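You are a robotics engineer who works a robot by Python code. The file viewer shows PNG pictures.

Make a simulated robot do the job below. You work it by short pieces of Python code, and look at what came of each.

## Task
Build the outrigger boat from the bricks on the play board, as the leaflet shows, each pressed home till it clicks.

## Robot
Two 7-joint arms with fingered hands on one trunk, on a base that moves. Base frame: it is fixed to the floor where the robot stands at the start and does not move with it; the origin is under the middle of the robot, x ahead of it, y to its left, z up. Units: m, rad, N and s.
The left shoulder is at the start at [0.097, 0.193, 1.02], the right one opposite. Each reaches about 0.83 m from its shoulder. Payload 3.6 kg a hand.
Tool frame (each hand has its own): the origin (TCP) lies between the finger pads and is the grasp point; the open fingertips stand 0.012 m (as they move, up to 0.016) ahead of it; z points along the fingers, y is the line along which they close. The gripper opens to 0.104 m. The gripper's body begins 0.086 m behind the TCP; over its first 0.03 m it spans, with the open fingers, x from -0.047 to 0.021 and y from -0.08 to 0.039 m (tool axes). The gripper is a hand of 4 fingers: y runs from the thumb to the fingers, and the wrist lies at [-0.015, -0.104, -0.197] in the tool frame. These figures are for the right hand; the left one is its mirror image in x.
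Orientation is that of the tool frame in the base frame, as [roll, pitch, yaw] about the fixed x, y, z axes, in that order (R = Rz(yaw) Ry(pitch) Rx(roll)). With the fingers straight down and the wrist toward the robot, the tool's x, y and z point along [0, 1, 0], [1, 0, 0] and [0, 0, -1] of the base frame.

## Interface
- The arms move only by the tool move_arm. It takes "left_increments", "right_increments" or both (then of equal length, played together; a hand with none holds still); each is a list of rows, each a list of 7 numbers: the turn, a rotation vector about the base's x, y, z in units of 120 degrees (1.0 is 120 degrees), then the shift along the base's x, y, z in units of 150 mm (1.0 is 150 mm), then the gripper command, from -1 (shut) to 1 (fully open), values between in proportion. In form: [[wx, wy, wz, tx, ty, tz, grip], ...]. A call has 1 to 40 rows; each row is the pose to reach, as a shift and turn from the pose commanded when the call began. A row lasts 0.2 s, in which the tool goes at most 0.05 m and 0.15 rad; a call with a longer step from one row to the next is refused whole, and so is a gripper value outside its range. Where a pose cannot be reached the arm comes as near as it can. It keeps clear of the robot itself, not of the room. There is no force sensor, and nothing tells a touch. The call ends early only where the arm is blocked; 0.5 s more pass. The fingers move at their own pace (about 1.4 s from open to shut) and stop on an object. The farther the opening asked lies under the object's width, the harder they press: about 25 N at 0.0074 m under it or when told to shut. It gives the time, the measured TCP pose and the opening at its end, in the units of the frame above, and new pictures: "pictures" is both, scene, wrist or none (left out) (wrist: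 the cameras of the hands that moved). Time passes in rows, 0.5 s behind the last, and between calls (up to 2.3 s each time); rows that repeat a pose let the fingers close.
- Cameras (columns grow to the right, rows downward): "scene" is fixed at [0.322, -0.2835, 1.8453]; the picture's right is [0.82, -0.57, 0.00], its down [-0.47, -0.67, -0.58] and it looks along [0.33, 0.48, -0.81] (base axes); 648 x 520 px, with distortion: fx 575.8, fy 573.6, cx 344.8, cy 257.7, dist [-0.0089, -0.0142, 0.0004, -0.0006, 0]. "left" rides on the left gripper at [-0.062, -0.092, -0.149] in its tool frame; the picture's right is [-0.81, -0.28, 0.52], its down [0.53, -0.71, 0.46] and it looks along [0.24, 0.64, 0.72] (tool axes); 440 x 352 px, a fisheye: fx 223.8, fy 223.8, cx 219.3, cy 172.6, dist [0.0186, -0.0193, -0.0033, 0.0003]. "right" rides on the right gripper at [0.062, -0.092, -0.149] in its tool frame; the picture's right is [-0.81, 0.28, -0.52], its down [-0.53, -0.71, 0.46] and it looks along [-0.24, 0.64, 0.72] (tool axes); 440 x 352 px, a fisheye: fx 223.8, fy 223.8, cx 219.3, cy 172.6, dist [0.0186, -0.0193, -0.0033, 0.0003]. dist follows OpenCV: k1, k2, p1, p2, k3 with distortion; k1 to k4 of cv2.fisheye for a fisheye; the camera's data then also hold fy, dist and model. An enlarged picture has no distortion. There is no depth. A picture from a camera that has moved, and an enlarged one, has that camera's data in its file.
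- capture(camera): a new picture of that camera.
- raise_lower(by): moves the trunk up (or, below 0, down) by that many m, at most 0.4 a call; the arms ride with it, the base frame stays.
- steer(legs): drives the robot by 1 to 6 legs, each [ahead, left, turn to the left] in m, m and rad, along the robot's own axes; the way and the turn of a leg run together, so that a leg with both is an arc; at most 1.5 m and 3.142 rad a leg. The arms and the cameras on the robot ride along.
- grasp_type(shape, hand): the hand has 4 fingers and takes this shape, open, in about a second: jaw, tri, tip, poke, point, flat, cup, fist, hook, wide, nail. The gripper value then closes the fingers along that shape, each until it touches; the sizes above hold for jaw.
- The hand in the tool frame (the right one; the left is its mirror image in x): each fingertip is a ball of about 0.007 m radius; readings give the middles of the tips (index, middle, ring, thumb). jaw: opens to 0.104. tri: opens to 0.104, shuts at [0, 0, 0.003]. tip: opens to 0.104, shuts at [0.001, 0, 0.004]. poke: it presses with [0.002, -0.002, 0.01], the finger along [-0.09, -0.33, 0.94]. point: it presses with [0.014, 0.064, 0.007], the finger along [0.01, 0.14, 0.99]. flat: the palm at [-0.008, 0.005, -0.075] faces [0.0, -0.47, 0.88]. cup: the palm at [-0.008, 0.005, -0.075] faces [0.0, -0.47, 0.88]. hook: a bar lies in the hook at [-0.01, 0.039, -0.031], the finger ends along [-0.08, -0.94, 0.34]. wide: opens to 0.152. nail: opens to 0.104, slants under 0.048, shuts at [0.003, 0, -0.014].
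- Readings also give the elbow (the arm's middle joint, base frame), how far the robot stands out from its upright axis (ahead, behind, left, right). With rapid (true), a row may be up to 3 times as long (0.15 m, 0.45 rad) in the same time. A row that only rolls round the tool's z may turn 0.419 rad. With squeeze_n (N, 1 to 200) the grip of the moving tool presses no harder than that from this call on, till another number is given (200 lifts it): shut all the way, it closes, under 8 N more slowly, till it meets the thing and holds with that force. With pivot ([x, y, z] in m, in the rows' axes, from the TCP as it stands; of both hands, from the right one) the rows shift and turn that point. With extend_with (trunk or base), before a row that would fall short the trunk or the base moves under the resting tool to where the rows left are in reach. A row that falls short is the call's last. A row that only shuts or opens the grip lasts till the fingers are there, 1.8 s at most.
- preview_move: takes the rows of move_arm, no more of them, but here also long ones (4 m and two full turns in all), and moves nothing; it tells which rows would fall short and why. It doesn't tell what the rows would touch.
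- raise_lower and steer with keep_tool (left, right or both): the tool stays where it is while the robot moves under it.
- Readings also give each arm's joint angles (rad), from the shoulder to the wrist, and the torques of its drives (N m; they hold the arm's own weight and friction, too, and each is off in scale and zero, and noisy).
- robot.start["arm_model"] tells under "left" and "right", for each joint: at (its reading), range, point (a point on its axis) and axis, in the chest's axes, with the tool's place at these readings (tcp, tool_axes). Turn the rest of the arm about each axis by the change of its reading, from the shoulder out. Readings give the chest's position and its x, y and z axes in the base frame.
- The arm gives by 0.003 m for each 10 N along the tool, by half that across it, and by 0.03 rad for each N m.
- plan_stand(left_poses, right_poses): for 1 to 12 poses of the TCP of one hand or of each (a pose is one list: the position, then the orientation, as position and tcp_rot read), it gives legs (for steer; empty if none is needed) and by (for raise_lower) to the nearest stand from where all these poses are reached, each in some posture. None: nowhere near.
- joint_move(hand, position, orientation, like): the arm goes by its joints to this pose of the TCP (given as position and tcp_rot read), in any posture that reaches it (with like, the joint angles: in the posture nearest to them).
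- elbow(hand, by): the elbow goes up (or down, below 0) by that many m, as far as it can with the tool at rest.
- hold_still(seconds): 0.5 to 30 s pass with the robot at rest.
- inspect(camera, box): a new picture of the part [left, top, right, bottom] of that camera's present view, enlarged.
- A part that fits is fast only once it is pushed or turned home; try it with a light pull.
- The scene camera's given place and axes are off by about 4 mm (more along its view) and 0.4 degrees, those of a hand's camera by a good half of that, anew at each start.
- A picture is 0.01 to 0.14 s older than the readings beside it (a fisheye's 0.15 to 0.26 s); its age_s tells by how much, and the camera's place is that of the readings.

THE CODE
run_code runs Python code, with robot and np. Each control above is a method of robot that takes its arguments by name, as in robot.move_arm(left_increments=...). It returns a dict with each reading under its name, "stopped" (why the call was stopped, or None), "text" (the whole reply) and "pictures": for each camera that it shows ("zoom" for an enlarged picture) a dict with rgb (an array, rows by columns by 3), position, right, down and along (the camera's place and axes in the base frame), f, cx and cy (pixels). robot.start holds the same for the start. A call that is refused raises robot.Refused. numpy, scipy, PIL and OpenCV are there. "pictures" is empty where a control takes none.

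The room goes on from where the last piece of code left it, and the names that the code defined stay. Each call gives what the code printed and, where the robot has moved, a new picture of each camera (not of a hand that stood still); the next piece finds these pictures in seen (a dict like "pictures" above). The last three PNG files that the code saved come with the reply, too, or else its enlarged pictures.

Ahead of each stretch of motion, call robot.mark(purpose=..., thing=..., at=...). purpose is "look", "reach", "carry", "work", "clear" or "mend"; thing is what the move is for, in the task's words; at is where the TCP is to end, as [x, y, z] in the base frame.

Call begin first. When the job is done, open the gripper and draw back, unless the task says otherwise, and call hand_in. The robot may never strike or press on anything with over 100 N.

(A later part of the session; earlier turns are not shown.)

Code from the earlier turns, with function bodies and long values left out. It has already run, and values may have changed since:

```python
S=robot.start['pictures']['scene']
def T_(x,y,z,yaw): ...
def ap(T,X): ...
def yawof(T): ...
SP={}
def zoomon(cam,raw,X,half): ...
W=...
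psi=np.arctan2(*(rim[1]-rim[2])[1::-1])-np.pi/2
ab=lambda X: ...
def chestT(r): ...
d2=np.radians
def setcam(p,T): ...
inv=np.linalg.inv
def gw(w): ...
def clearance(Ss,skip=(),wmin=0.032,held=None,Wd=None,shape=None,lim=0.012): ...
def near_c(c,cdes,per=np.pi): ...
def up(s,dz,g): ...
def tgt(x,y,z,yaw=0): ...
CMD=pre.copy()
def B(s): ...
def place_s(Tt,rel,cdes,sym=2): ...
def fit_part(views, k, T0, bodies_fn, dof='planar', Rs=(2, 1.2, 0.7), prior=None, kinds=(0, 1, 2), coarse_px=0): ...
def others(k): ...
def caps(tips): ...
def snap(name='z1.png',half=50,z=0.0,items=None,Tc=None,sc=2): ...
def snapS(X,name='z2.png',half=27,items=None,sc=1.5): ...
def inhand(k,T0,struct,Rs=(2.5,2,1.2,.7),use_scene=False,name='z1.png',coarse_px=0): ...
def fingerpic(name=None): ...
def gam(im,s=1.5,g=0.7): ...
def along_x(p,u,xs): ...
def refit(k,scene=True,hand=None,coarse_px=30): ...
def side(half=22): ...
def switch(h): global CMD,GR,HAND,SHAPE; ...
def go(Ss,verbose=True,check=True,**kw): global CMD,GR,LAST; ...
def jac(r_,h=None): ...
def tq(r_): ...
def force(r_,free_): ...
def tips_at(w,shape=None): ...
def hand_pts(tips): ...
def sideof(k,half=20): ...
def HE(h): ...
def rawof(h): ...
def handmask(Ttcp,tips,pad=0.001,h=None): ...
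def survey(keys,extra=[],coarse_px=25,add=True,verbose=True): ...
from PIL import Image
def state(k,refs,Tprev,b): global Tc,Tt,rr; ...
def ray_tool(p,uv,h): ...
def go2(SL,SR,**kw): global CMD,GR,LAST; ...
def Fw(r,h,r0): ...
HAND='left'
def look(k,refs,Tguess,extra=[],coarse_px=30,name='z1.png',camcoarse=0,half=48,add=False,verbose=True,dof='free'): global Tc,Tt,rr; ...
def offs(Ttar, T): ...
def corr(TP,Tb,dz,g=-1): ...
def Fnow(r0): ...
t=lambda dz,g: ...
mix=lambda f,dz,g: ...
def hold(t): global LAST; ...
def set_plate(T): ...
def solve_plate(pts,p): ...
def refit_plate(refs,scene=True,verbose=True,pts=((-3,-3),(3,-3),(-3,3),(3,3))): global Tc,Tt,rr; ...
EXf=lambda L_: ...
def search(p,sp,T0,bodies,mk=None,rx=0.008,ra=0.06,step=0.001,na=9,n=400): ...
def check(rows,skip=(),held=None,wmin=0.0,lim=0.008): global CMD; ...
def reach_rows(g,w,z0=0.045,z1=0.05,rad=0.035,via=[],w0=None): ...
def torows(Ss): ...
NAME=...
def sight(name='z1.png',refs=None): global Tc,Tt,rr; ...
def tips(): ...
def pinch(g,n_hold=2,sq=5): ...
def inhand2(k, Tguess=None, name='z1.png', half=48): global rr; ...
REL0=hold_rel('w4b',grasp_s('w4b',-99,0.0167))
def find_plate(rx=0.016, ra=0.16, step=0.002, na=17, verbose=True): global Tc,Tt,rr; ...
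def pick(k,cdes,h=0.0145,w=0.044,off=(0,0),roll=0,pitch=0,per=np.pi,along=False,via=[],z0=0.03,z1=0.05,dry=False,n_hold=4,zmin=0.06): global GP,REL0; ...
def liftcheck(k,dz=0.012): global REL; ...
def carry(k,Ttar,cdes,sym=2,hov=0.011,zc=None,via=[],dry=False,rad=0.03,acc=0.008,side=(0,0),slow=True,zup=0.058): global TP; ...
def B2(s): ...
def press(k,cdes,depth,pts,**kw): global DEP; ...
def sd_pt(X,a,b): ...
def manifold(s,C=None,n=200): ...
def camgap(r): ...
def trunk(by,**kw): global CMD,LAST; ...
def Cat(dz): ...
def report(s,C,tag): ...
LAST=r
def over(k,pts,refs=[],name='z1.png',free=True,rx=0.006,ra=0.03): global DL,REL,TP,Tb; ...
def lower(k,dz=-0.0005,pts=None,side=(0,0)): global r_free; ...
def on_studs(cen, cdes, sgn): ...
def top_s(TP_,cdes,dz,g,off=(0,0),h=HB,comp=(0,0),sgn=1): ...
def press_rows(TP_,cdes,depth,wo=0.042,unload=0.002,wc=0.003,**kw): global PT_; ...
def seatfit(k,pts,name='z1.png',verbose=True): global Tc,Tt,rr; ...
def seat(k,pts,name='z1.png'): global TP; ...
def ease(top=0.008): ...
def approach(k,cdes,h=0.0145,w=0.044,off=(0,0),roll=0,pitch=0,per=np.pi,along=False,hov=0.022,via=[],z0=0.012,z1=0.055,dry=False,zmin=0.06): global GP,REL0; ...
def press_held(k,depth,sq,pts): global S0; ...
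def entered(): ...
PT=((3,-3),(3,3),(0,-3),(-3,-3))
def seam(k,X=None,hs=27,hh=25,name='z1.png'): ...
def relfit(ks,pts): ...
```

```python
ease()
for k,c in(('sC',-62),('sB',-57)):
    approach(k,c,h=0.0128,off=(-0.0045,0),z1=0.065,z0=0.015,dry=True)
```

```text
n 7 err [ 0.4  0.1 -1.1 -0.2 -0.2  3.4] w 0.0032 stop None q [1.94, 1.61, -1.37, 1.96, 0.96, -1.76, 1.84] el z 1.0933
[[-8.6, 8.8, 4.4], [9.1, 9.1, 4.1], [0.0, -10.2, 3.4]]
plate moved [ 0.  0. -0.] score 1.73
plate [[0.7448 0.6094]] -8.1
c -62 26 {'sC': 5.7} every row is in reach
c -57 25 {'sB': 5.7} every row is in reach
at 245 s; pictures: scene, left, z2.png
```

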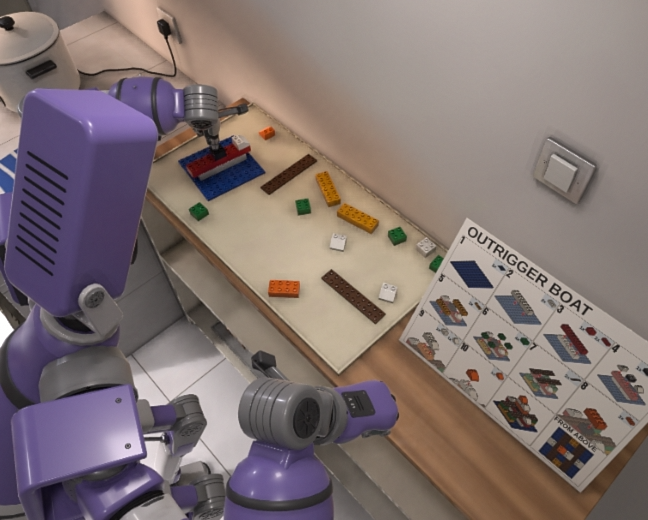

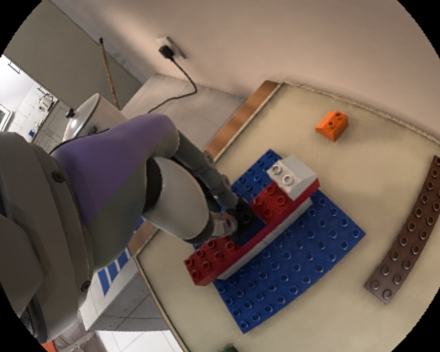

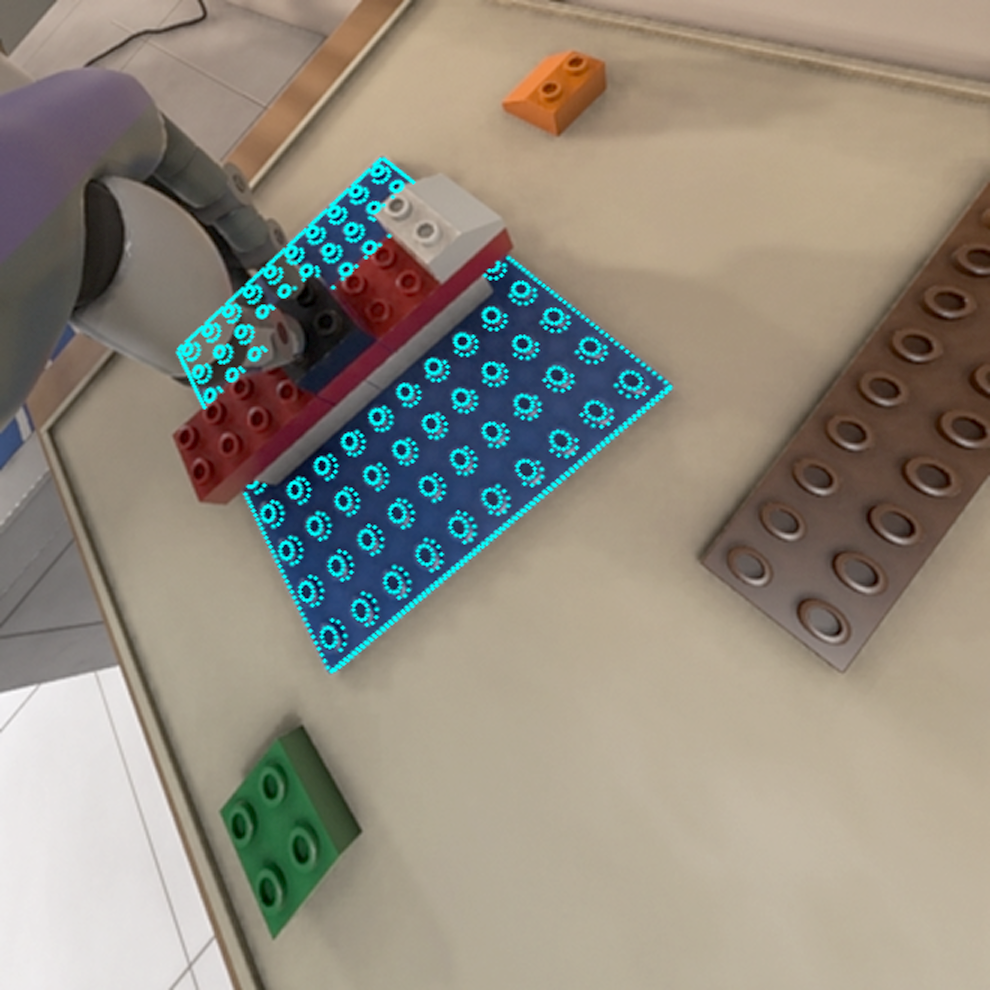

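```python
approach('sC',-62,h=0.0128,off=(-0.0045,0),z1=0.065,z0=0.015)
g=sight(); print(camgap(LAST))
```

```text
c -62 26 {'sC': 5.7} every row is in reach
n 25 err [0.7 0.6 1.8 4.6 1.8 2.6] w 0.0413 stop None q [1.96, 0.56, -1.45, 1.48, 1.27, -0.95, 0.23] el z 1.0447
sC seen vs model [-1.6 -0.7  0.9  2.9 -6.   2.8] med 0.32 114
grasp vs plan [ 0.8  1.5  0.9  2.8 -0.  -0. ]
0.0917120338180479
at 250 s; pictures: scene, left, z1.png
```

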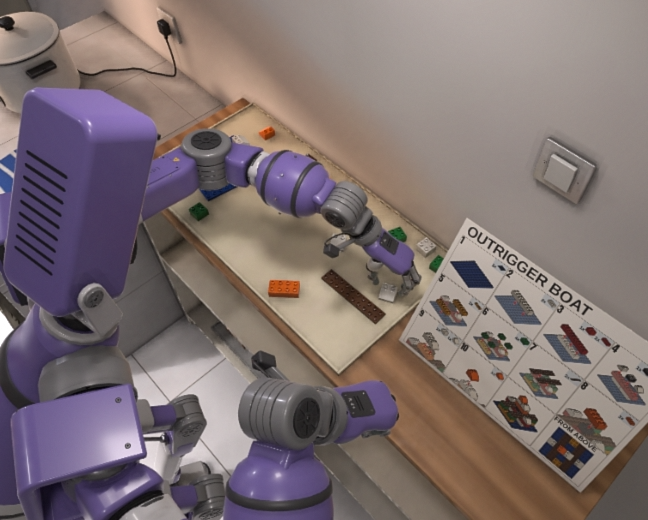

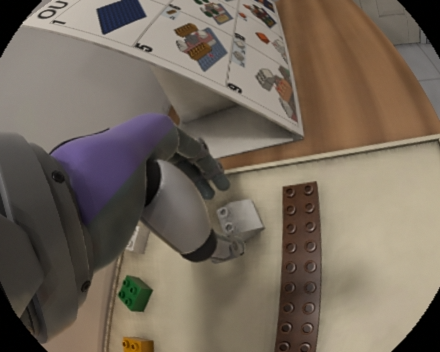

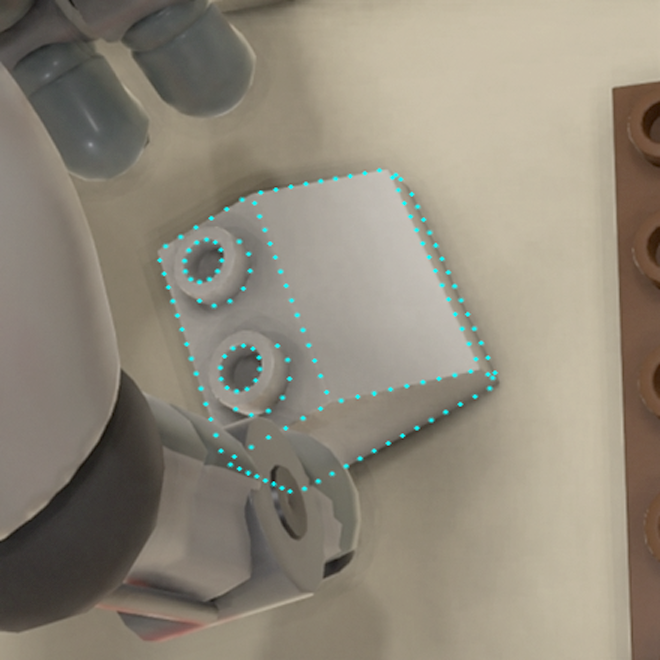

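```python
pinch(g,n_hold=4)
REL=inhand2('sC',REL0)
carry('sC',tgt(-4,0,2,np.pi),-97,sym=1,zup=0.075,dry=True);
```

```text
n 9 err [0.6 1.3 0.8 1.8 1.8 2.6] w 0.0265 stop None q [1.92, 0.56, -1.45, 1.47, 1.24, -0.91, 0.22] el z 1.0346
took 2.8 tips [[-8.9, 19.8, 4.6], [9.4, 20.6, 3.7], [0.2, -22.6, 3.2]]
sC in hand vs guess [  0.6   0.2   0.2 -10.3   9.6 -28.2] med 0.46 52 93 tips [[3.2, 19.6, 10.3], [-15.1, 19.8, 11.0], [-4.7, -23.1, 11.1]] z -1.2
c -96 tilt [-10. -10.] 23 {} every row is in reach
at 253 s; pictures: scene, left, z1.png
```

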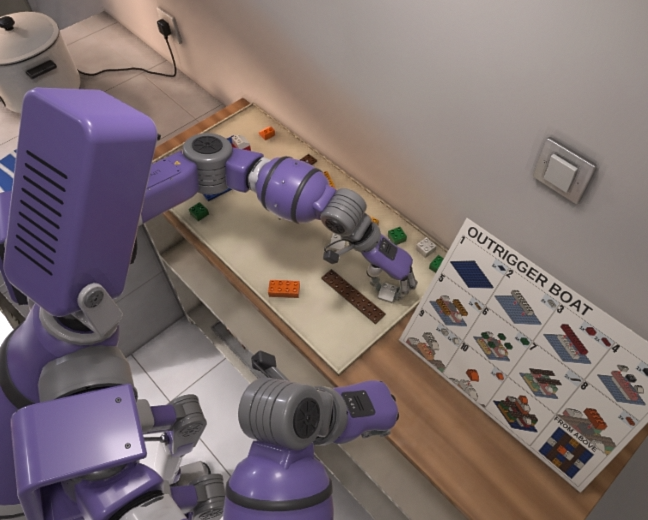

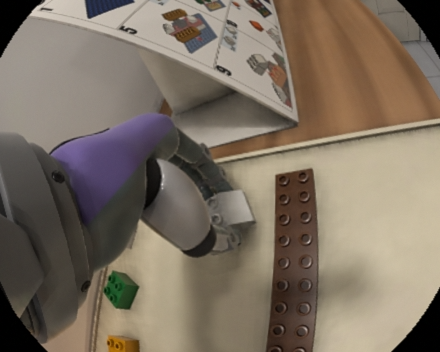

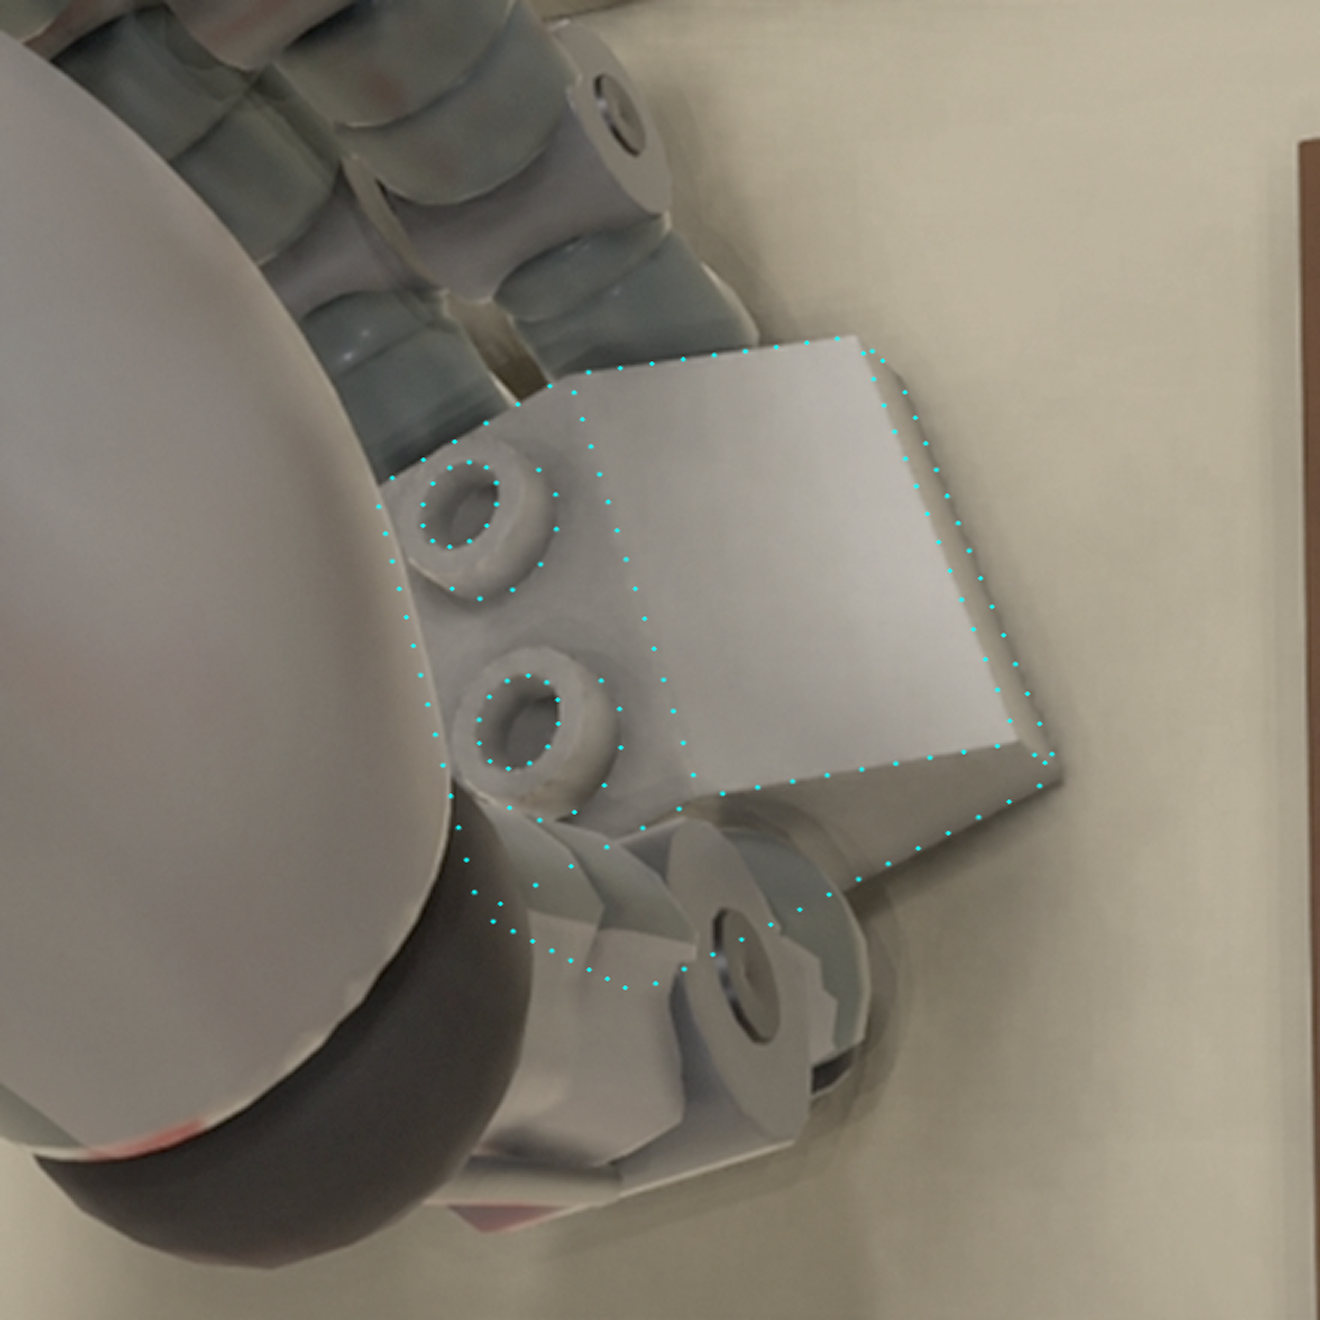

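```python
carry('sC',tgt(-4,0,2,np.pi),-97,sym=1,zup=0.075)
print('camgap',camgap(LAST))
PT=((-3,3),(-3,-3),(0,3),(3,3))
over('sC',PT)
```

```text
c -96 tilt [-10. -10.] 23 {} every row is in reach
n 25 err [-0.2  0.6 -0.3  5.1 -1.5  0.5] w 0.0271 stop None q [1.79, 1.7, -1.34, 1.34, 2.29, -1.56, -1.71] el z 1.1033
camgap 0.055022491365417106
plate moved [-0.5  2.5  5. ] score 1.44
sC in hand vs guess [  0.9  -1.1   1.5   8.4 -32.2  -0.5] med 0.39 57 97 tips [[2.6, 20.8, 8.9], [-15.7, 21.0, 9.8], [-5.3, -21.9, 10.0]] z 56.9
survey med 0.16 1608 vs pred [ 0.1 -0.3  0.1 -2.  -1.6 -3.5]
sC vs guess [ 0.7 -2.2  0.1 -0.8 -3.   2.9] sd [0.07 0.12 0.19 2.59 2.87 2.2 ] med 0.40 97 tips [[2.6, 20.7, 8.9], [-15.7, 21.0, 9.8], [-5.3, -21.9, 9.9]]
rel change [ 0.   0.   0.  -1.7 -1.4  0.6] OFF [-1.3  1.7 12.4 -7.1 36.7  2.5]
at 258 s; pictures: scene, left, z2.png, z1.png
```

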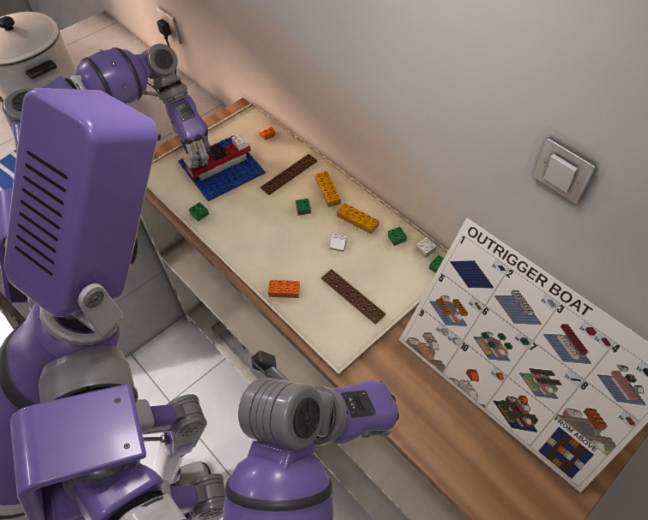

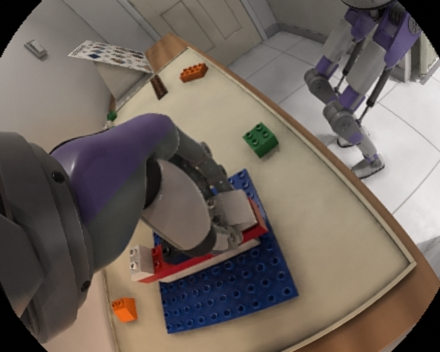

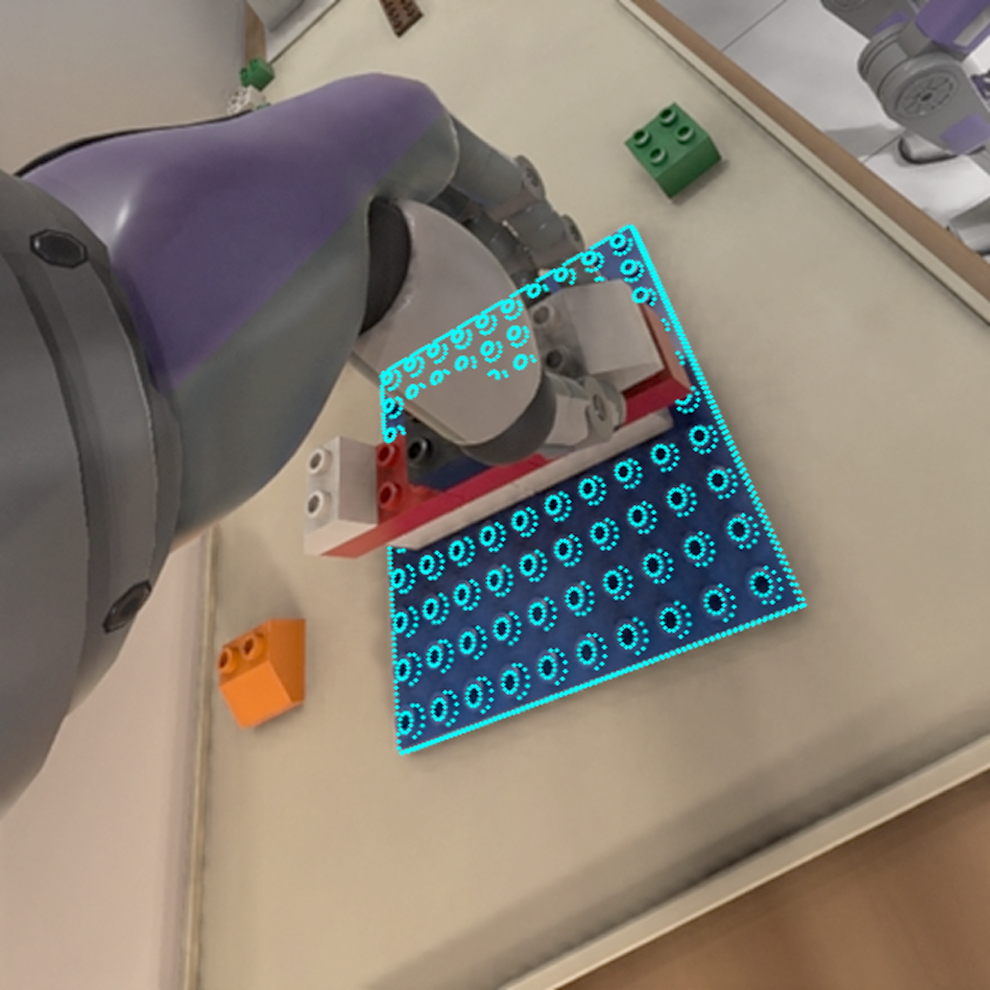

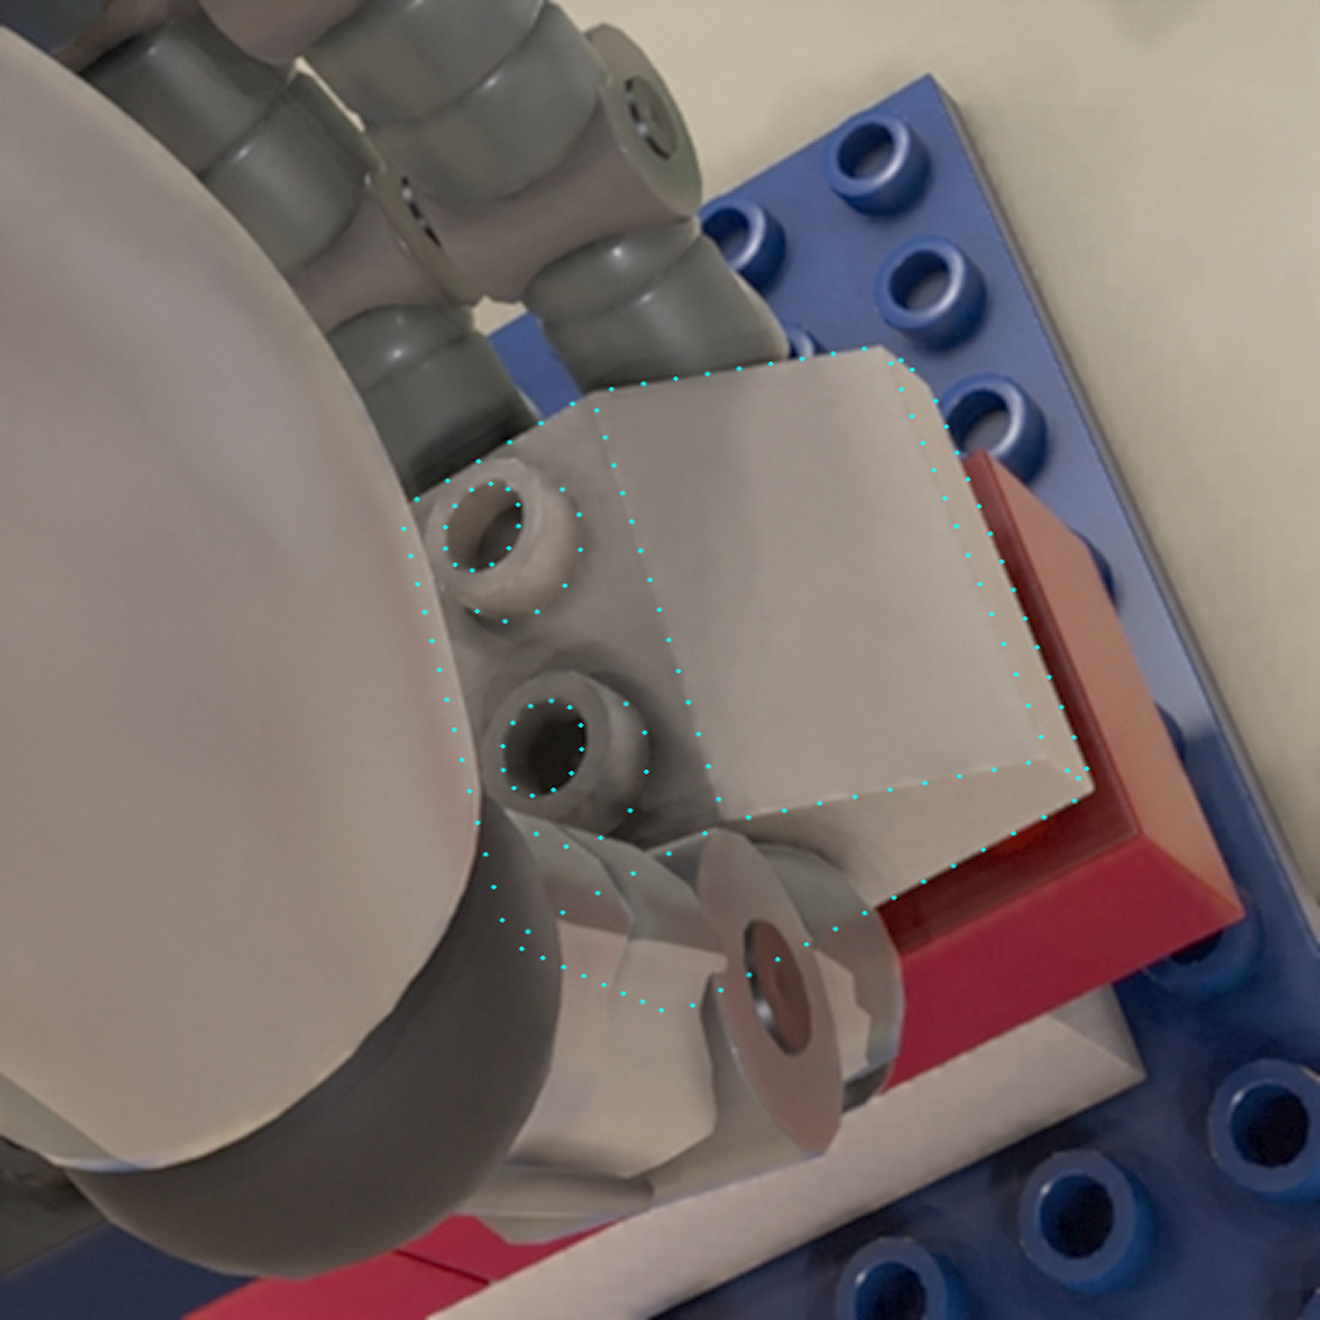

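```python
lower('sC',dz=0,pts=PT)
if entered():
    press_held('sC',0.0095,14,PT)
```

```text
n 7 err [-0.4  0.1  2.5 -1.4  0.6 -2.8] w 0.0288 stop None q [1.78, 1.72, -1.36, 1.38, 2.31, -1.49, -1.75] el z 1.1026
F [-0.4  0.5  4.7] [[-8.9, 19.8, 4.2], [9.4, 20.6, 3.7], [0.2, -22.6, 3.2]]
survey med 0.15 1579 vs pred [ 1.3 -0.2 -0.8 -0.5 -3.1 -1.4]
sC vs guess [  0.6  -2.9   1.2  -2.6 -24.7   9.8] sd [0.06 0.1  0.16 2.44 2.54 1.96] med 0.19 100 tips [[2.6, 21.1, 7.5], [-15.7, 21.5, 8.8], [-5.7, -21.5, 8.6]]
rel change [  0.4  -0.4   1.4  -3.2 -22.8   8.1] OFF [-0.1  0.3  3.9  0.5 20.9  0.9]
along the view [0.  0.  3.4]
n 9 err [ 0.5 -0.7  5.4 -1.4  3.6 -3.8] w 0.0284 stop None q [1.77, 1.72, -1.37, 1.38, 2.32, -1.48, -1.77] el z 1.1026
F [-0.7  1.9 14.2] [[-9.4, 19.1, 4.3], [9.5, 20.0, 2.2], [0.7, -21.4, 2.4]]
plate moved [ 1.8 -3.   0. ] score 1.56
survey med 0.16 1551 vs pred [-0.5  0.3  0.7 -1.2  0.4 -1.4]
sC SEAT [-0.  -0.   0.3 -1.4  1.1 -2.4] sd z 0.12 71 97 tips [[3.6, 20.5, 5.4], [-15.2, 20.9, 8.1], [-5.5, -20.3, 7.4]]
at 261 s; pictures: scene, left, z2.png, z1.png
```

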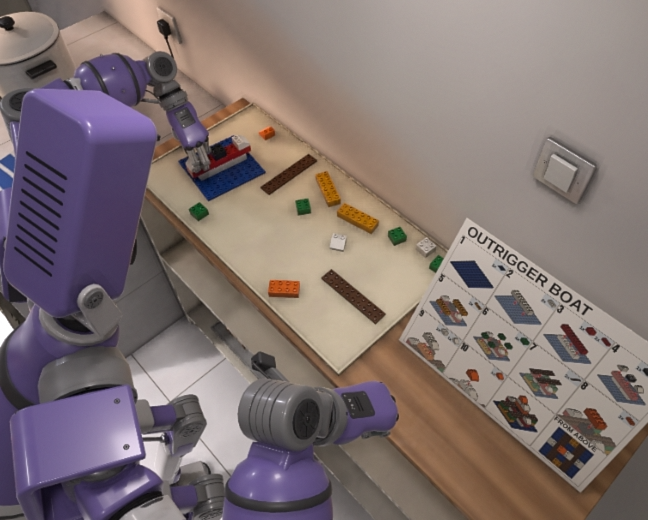

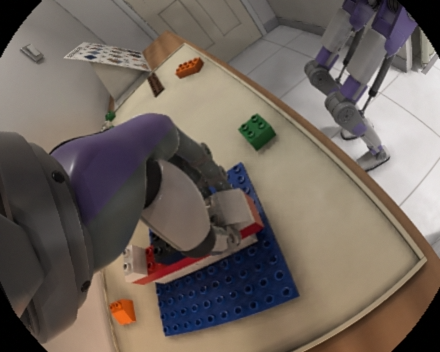

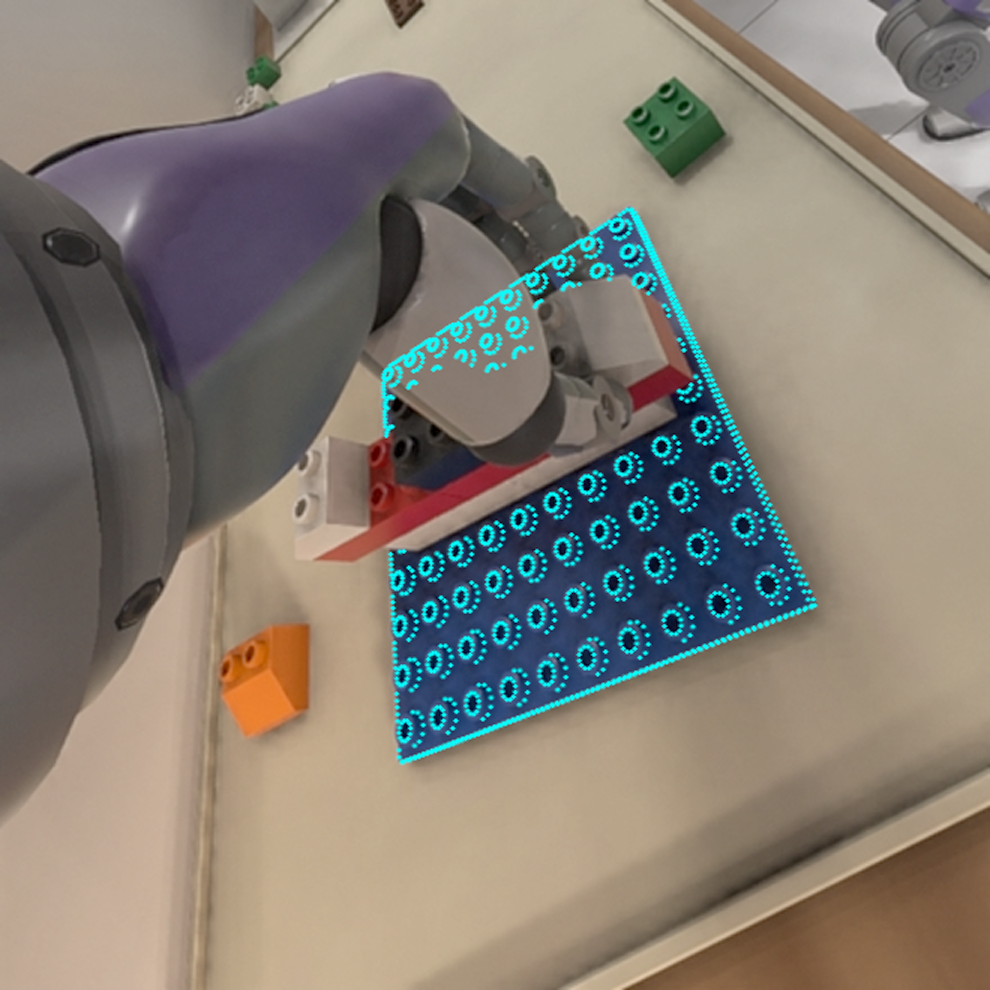

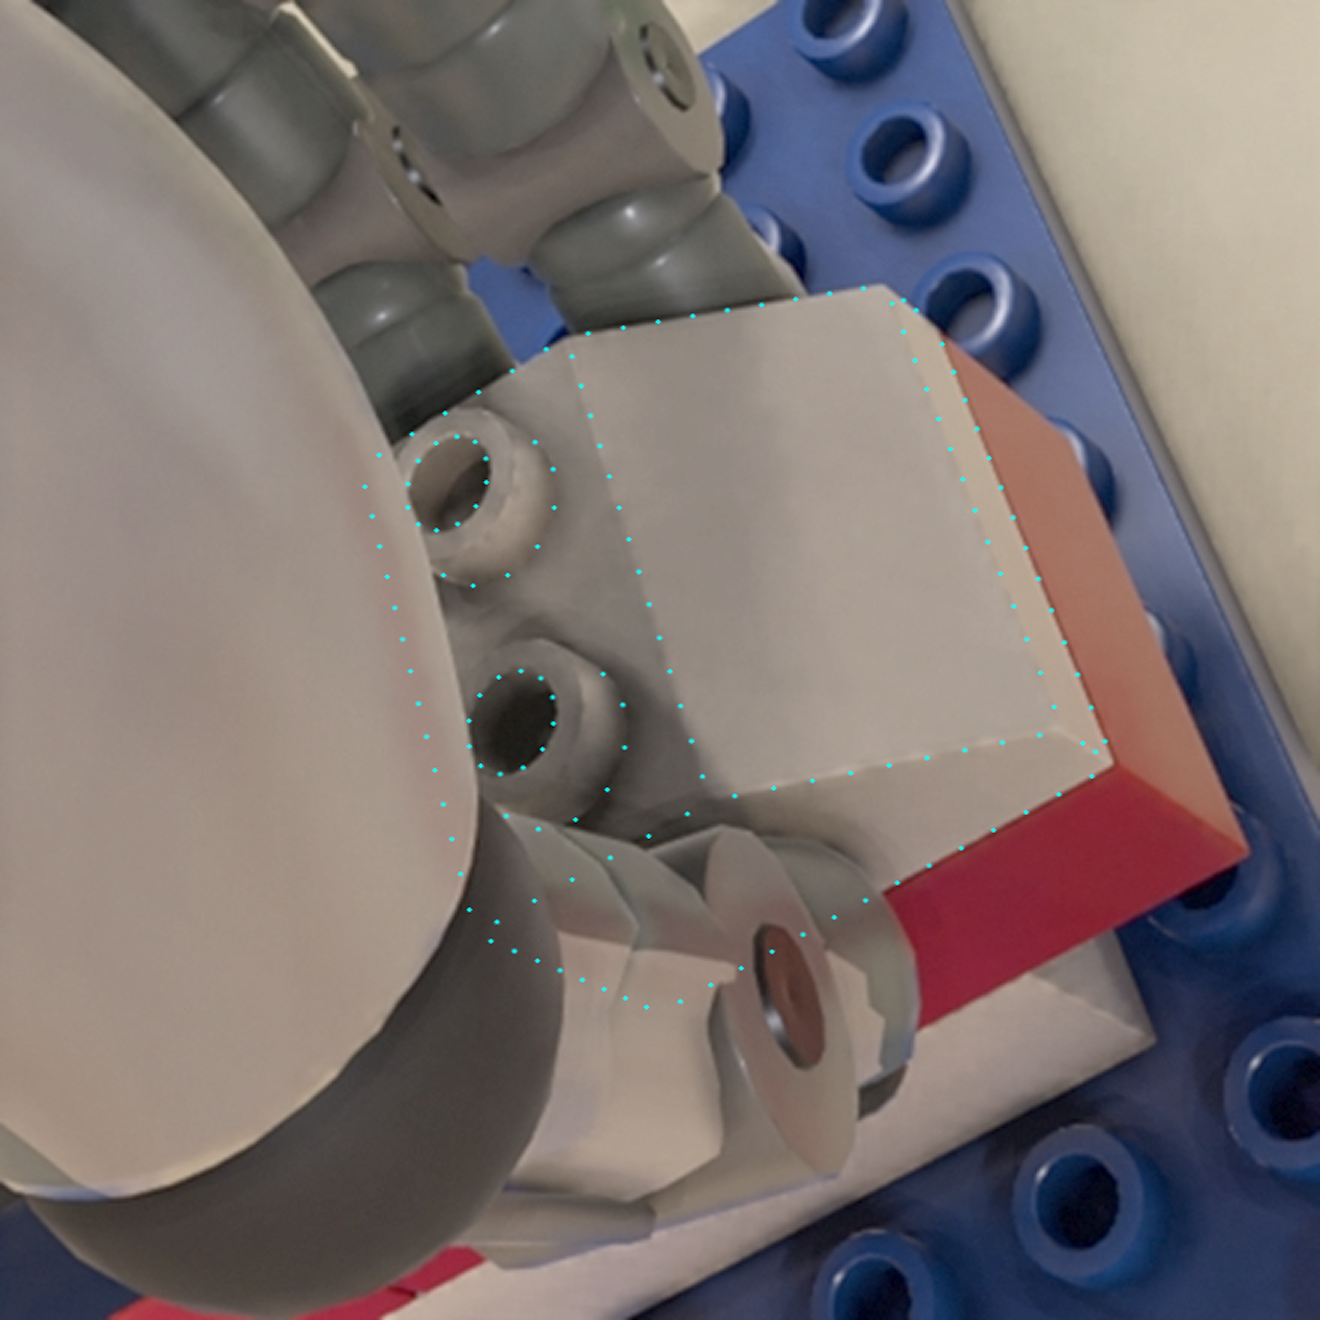

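```python
robot.mark(purpose='clear',thing=NAME['sC'],at=[float(v) for v in CMD[:3]+[0,0,0.035]])
c0=up(CMD,0.005,-1); g=gw(0.044)
go([up(CMD,0.003,-1),c0,c0,up(c0,0,g),up(c0,0.005,g),up(c0,0.015,g),up(c0,0.027,g),up(c0,0.032,g),up(c0,0.032,g)])
print(tips()); find_plate(rx=0.008,ra=0.09,step=0.002,na=9); print('plate',ab(W['plate'][:3,3]),np.degrees(yawof(W['plate'])-psi).round(1))
seatfit('sC',PT)
```

```text
n 9 err [ 1.2  0.3  0.5 -2.4 -1.4 -1.8] w 0.0434 stop None q [1.79, 1.72, -1.29, 1.38, 2.29, -1.56, -1.7] el z 1.1064
[[-8.7, 28.6, 3.6], [8.5, 29.5, 4.3], [1.6, -30.4, 2.8]]
plate moved [0.5 1.  0. ] score 1.50
plate [[0.7466 0.6097]] -7.8
survey med 0.18 1768 vs pred [ 0.3  0.5  1.2 -2.3 -2.6 -2.3]
sC SEAT [ 0.  -0.1  0.6 -2.5 -0.4 -1.5] sd z 0.12 82 120 tips [[2.5, 29.2, 35.8], [-14.7, 29.7, 35.5], [-6.5, -30.0, 36.7]]
at 264 s; pictures: scene, left, z2.png, z1.png
```

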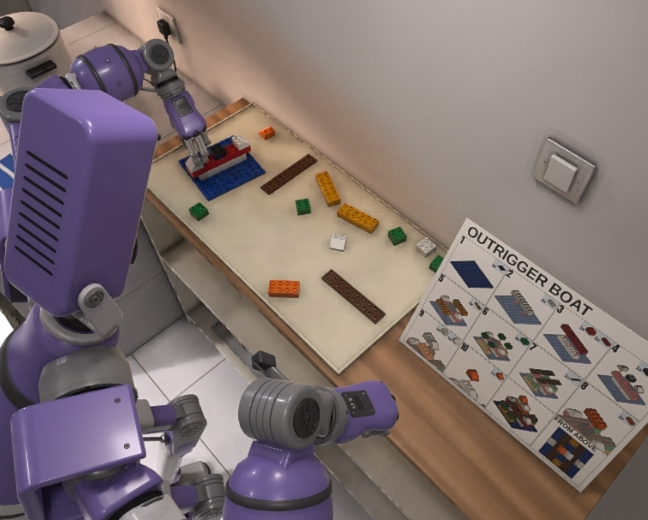

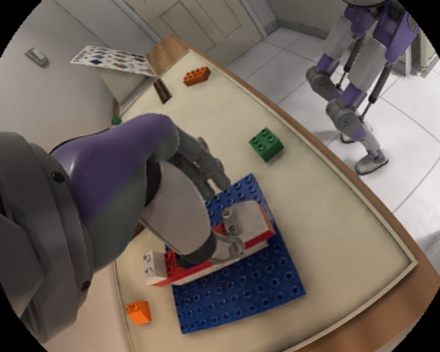

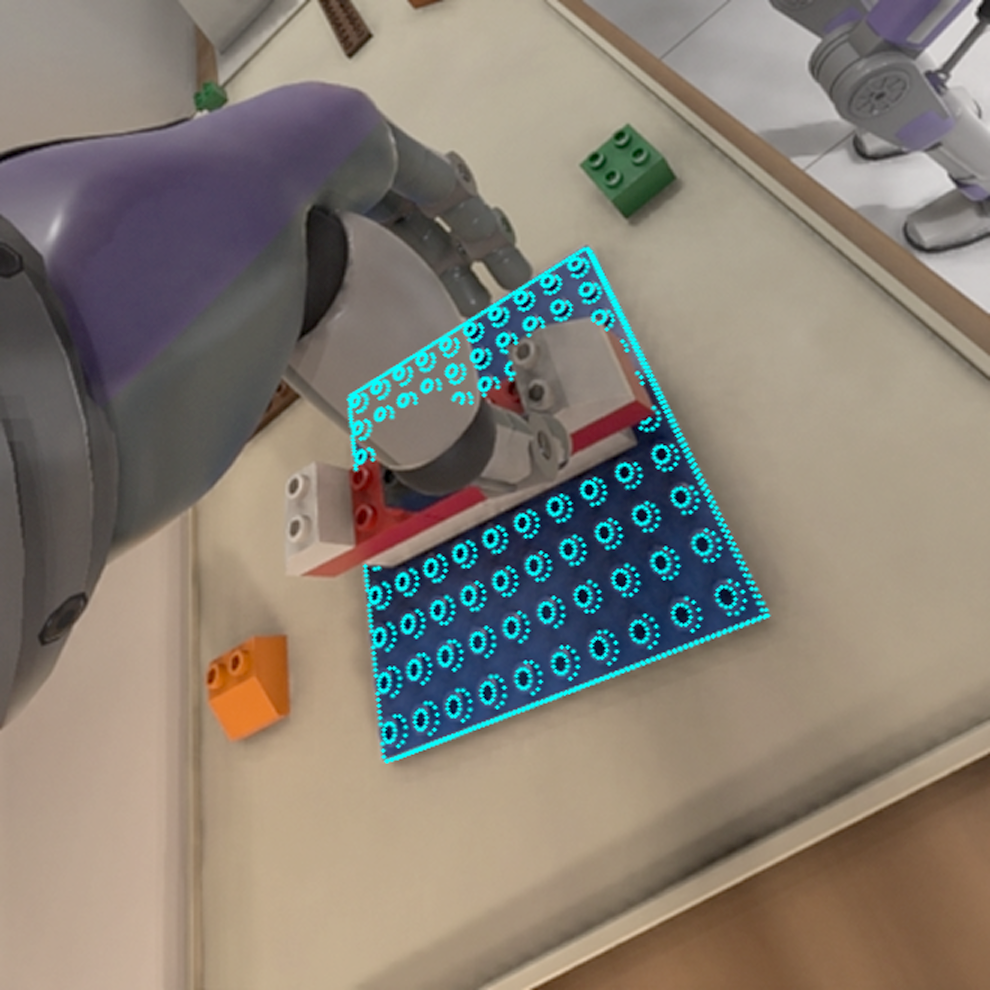

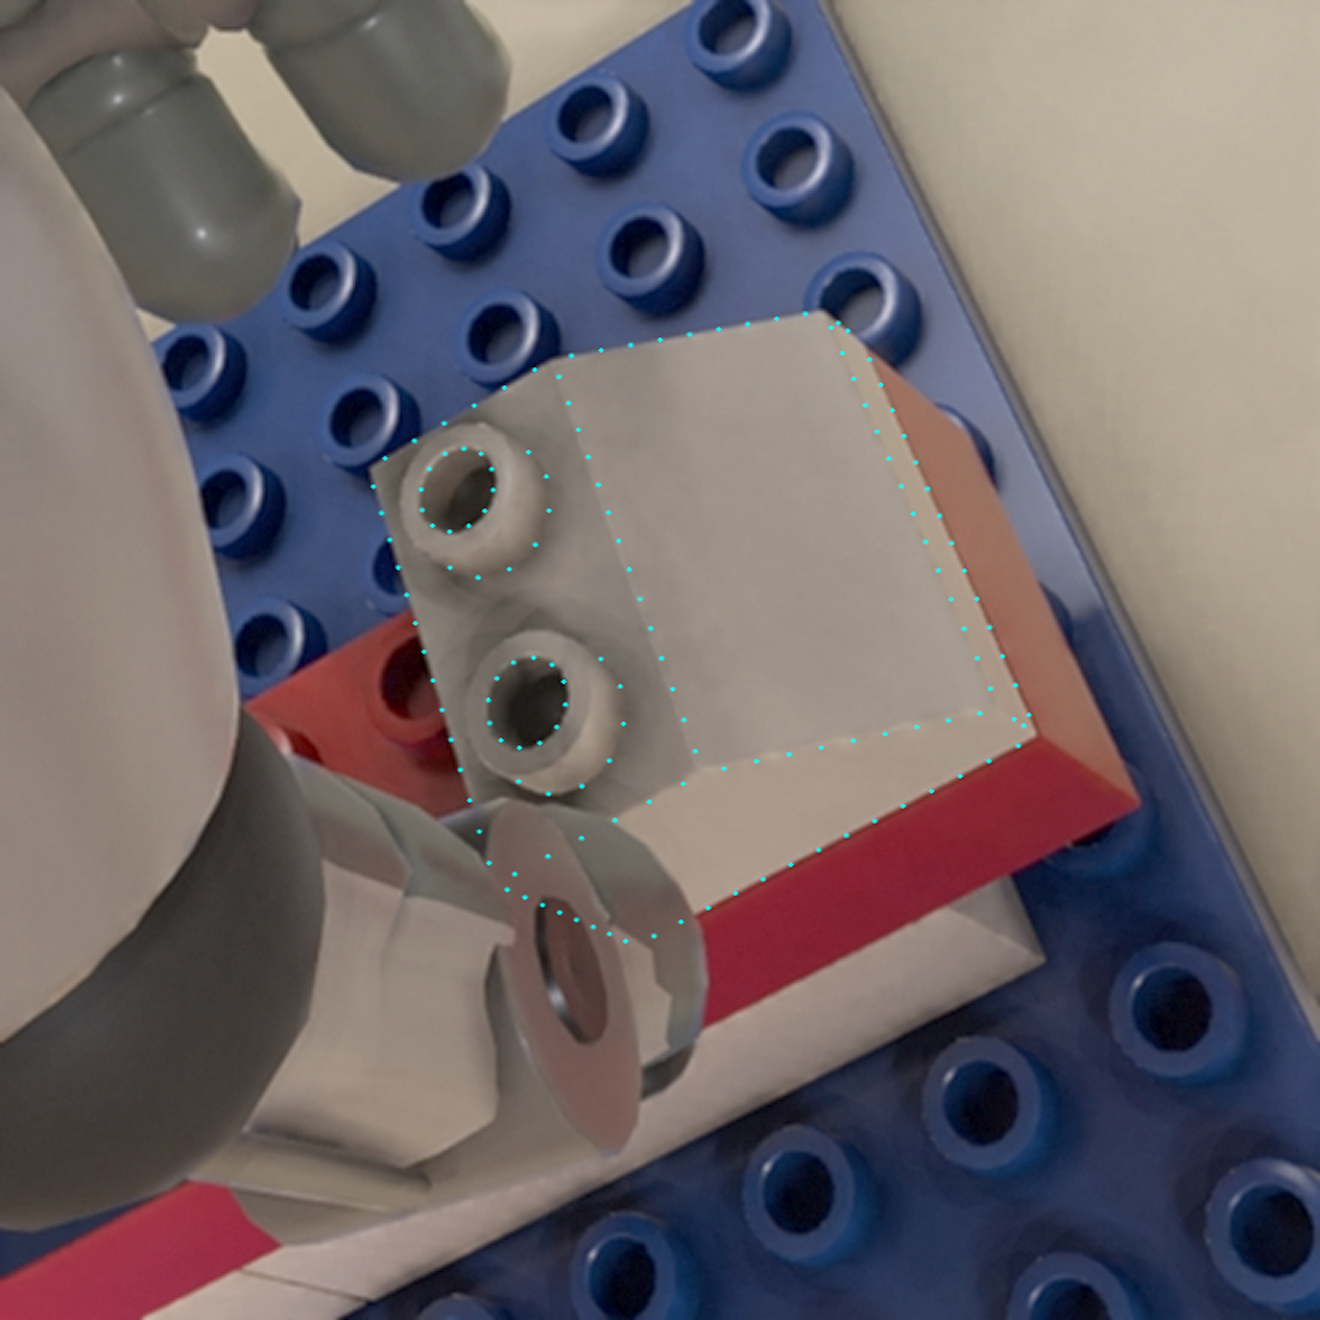

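```python
for y,c in((-4,83),(4,-97),(4,83),(-4,-97)):
  for x in(0,):
    for w in(0.028,0.038,0.042):
        T=tgt(x,y,0); s=np.r_[ap(T,[0,0,0.0125]),near_c(yawof(T)+np.pi/2,psi+d2(c)),0,0,gw(w)]
        print(y,c,w,clearance([s],skip=['plate'],wmin=0.0,lim=0.02))
for k in('y6a','y6b'):
    for c in(-24,13,156,-167):
        if abs(((np.degrees(yawof(W[k])-psi)+90-c+90)%180)-90)<10:
            try: pick(k,c,z0=0.012,dry=True)
            except Exception as e: print(e)
```

```text
-4 83 0.028 {'w4a': 7.2, 'w4b': 4.7, 'r4a': 0.9, 'r4b': 5.1, 'r2': -0.7, 'k2': -4.4}
-4 83 0.038 {'w4a': 3.5, 'w4b': 1.2, 'r4a': -1.3, 'r4b': 2.6, 'r2': -3.4, 'k2': -6.8}
-4 83 0.042 {'w4a': 2.3, 'w4b': 0.0, 'r4a': -2.0, 'r4b': 1.7, 'r2': -4.3, 'k2': -7.8}
4 -97 0.028 {'w4a': 4.7, 'w4b': 7.2, 'r4a': 5.1, 'r4b': 0.9, 'r2': -0.7, 'k2': -4.4}
4 -97 0.038 {'w4a': 1.2, 'w4b': 3.5, 'r4a': 2.6, 'r4b': -1.3, 'r2': -3.4, 'k2': -6.8}
4 -97 0.042 {'w4a': 0.0, 'w4b': 2.3, 'r4a': 1.7, 'r4b': -2.0, 'r2': -4.3, 'k2': -7.8}
4 83 0.028 {'w4a': 9.2, 'w4b': 9.2, 'r4a': 9.7, 'r4b': 10.5, 'r2': 2.2, 'k2': -1.7}
4 83 0.038 {'w4a': 7.1, 'w4b': 7.0, 'r4a': 7.6, 'r4b': 8.4, 'r2': -1.6, 'k2': -2.8}
4 83 0.042 {'w4a': 5.8, 'w4b': 5.8, 'r4a': 7.0, 'r4b': 7.9, 'r2': -2.9, 'k2': -3.8}
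-4 -97 0.028 {'w4a': 9.2, 'w4b': 9.2, 'r4a': 10.5, 'r4b': 9.7, 'r2': 2.2, 'k2': -1.7}
-4 -97 0.038 {'w4a': 7.0, 'w4b': 7.1, 'r4a': 8.4, 'r4b': 7.6, 'r2': -1.6, 'k2': -2.8}
-4 -97 0.042 {'w4a': 5.8, 'w4b': 5.8, 'r4a': 7.9, 'r4b': 7.0, 'r2': -2.9, 'k2': -3.8}
c -23 15 {} every row is in reach
c 157 37 {'wall': -75.6} left hand would fall short: row 32, 33, 34, 35, 36, 37, 38 (row 32: joint 6 at its end (1 is at the shoulder); short by 0.012 m and 0.157 rad; no clear posture reaches the last pose from here; it does with the base 0.1 m ahead and 0.0 to the left; it does with the tool turned by [-0.14, -0.506, 0.0] rad about the base axes; with extend_with the robot looks for a place from which the rows are in re
c 13 19 {} every row is in reach
c -167 14 {'wall': -79.5} left hand would fall short: row 9, 10, 11, 12, 13, 14, 15 (row 9: joint 6 at its end (1 is at the shoulder); short by 0.006 m and 0.017 rad; no clear posture reaches the last pose from here; it does with the base 0.1 m ahead and 0.0 to the left and the trunk moved by -0.15; with extend_with the robot looks for a place from which the rows are in reach)
at 264 s; pictures: scene
```

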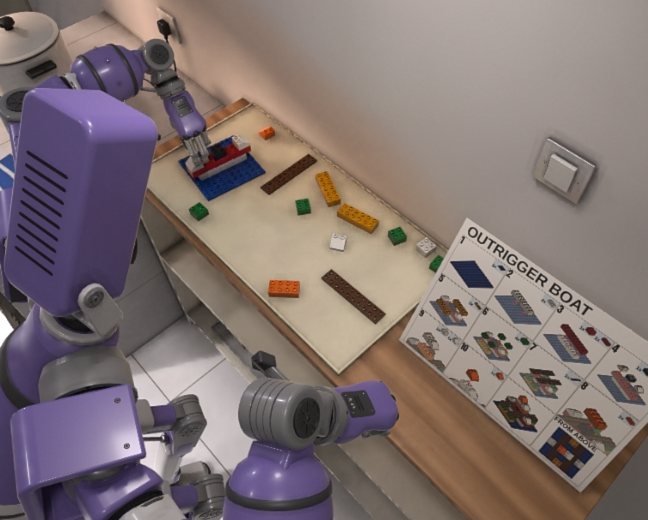

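```python
for y,c,sg in((-4,-97,1),(4,83,-1)):
  for x in(0.024,0.028,0.032):
    for w in(0.028,0.042):
        T=tgt(0,y,0); s=np.r_[ap(T,[x*sg,0,0.0125]),near_c(yawof(T)+np.pi/2,psi+d2(c)),0,0,gw(w)]
        print(y,c,x,w,clearance([s],skip=['plate'],wmin=0.0,lim=0.012))
pick('y6a',-23,off=(0.03,0),z0=0.012,dry=True); pick('y6b',13,off=(0.03,0),z0=0.012,dry=True);
for y,c in((-4,-97),(4,83)):
    T=tgt(0,y,0); s=B(np.r_[ap(T,[0,0,0.0125]),near_c(yawof(T)+np.pi/2,psi+d2(c)),0,0,-1]); report(s,chestT(LAST),str(y))
```

```text
-4 -97 0.024 0.028 {'w4a': 8.8, 'r4b': 2.2, 'r2': 4.9, 'k2': 0.9}
-4 -97 0.024 0.042 {'w4a': 4.9, 'r4b': -2.9, 'r2': 1.1, 'k2': 0.0}
-4 -97 0.028 0.028 {'w4a': 9.2, 'r4b': 2.2, 'r2': 7.5, 'k2': 3.4, 'sA': 9.2}
-4 -97 0.028 0.042 {'w4a': 5.4, 'r4b': -2.9, 'r2': 4.3, 'k2': 2.7, 'sA': 8.7}
-4 -97 0.032 0.028 {'w4a': 9.2, 'r4b': 2.2, 'r2': 10.5, 'k2': 6.4, 'sA': 6.0}
-4 -97 0.032 0.042 {'w4a': 5.8, 'r4b': -2.9, 'r2': 7.9, 'k2': 5.8, 'sA': 5.4}
4 83 0.024 0.028 {'w4b': 8.8, 'r4a': 2.2, 'r2': 4.9, 'k2': 0.9}
4 83 0.024 0.042 {'w4b': 4.9, 'r4a': -2.9, 'r2': 1.1, 'k2': 0.0}
4 83 0.028 0.028 {'w4b': 9.2, 'r4a': 2.2, 'r2': 7.5, 'k2': 3.4, 'sC': 9.2}
4 83 0.028 0.042 {'w4b': 5.4, 'r4a': -2.9, 'r2': 4.3, 'k2': 2.7, 'sC': 8.7}
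4 83 0.032 0.028 {'w4b': 9.2, 'r4a': 2.2, 'r2': 10.5, 'k2': 6.4, 'sC': 6.0}
4 83 0.032 0.042 {'w4b': 5.8, 'r4a': -2.9, 'r2': 7.9, 'k2': 5.8, 'sC': 5.4}
c -23 15 {'wall': -0.5} every row is in reach
c 13 19 {} every row is in reach
-4 el 0.95 q1 0.9 mg 0.09 gap 0.027 | el 1.06 q1 1.2 mg 0.57 gap 0.059 | el 1.08 q1 1.9 mg 0.60 gap 0.063 | el 1.16 q1 -0.1 mg 0.06 gap 0.080
4 el 1.01 q1 0.5 mg 0.19 gap 0.092 | el 1.08 q1 1.2 mg 0.39 gap 0.092 | el 1.09 q1 1.7 mg 0.40 gap 0.092 | el 1.22 q1 0.1 mg 0.41 gap 0.092
at 264 s; pictures: scene
```

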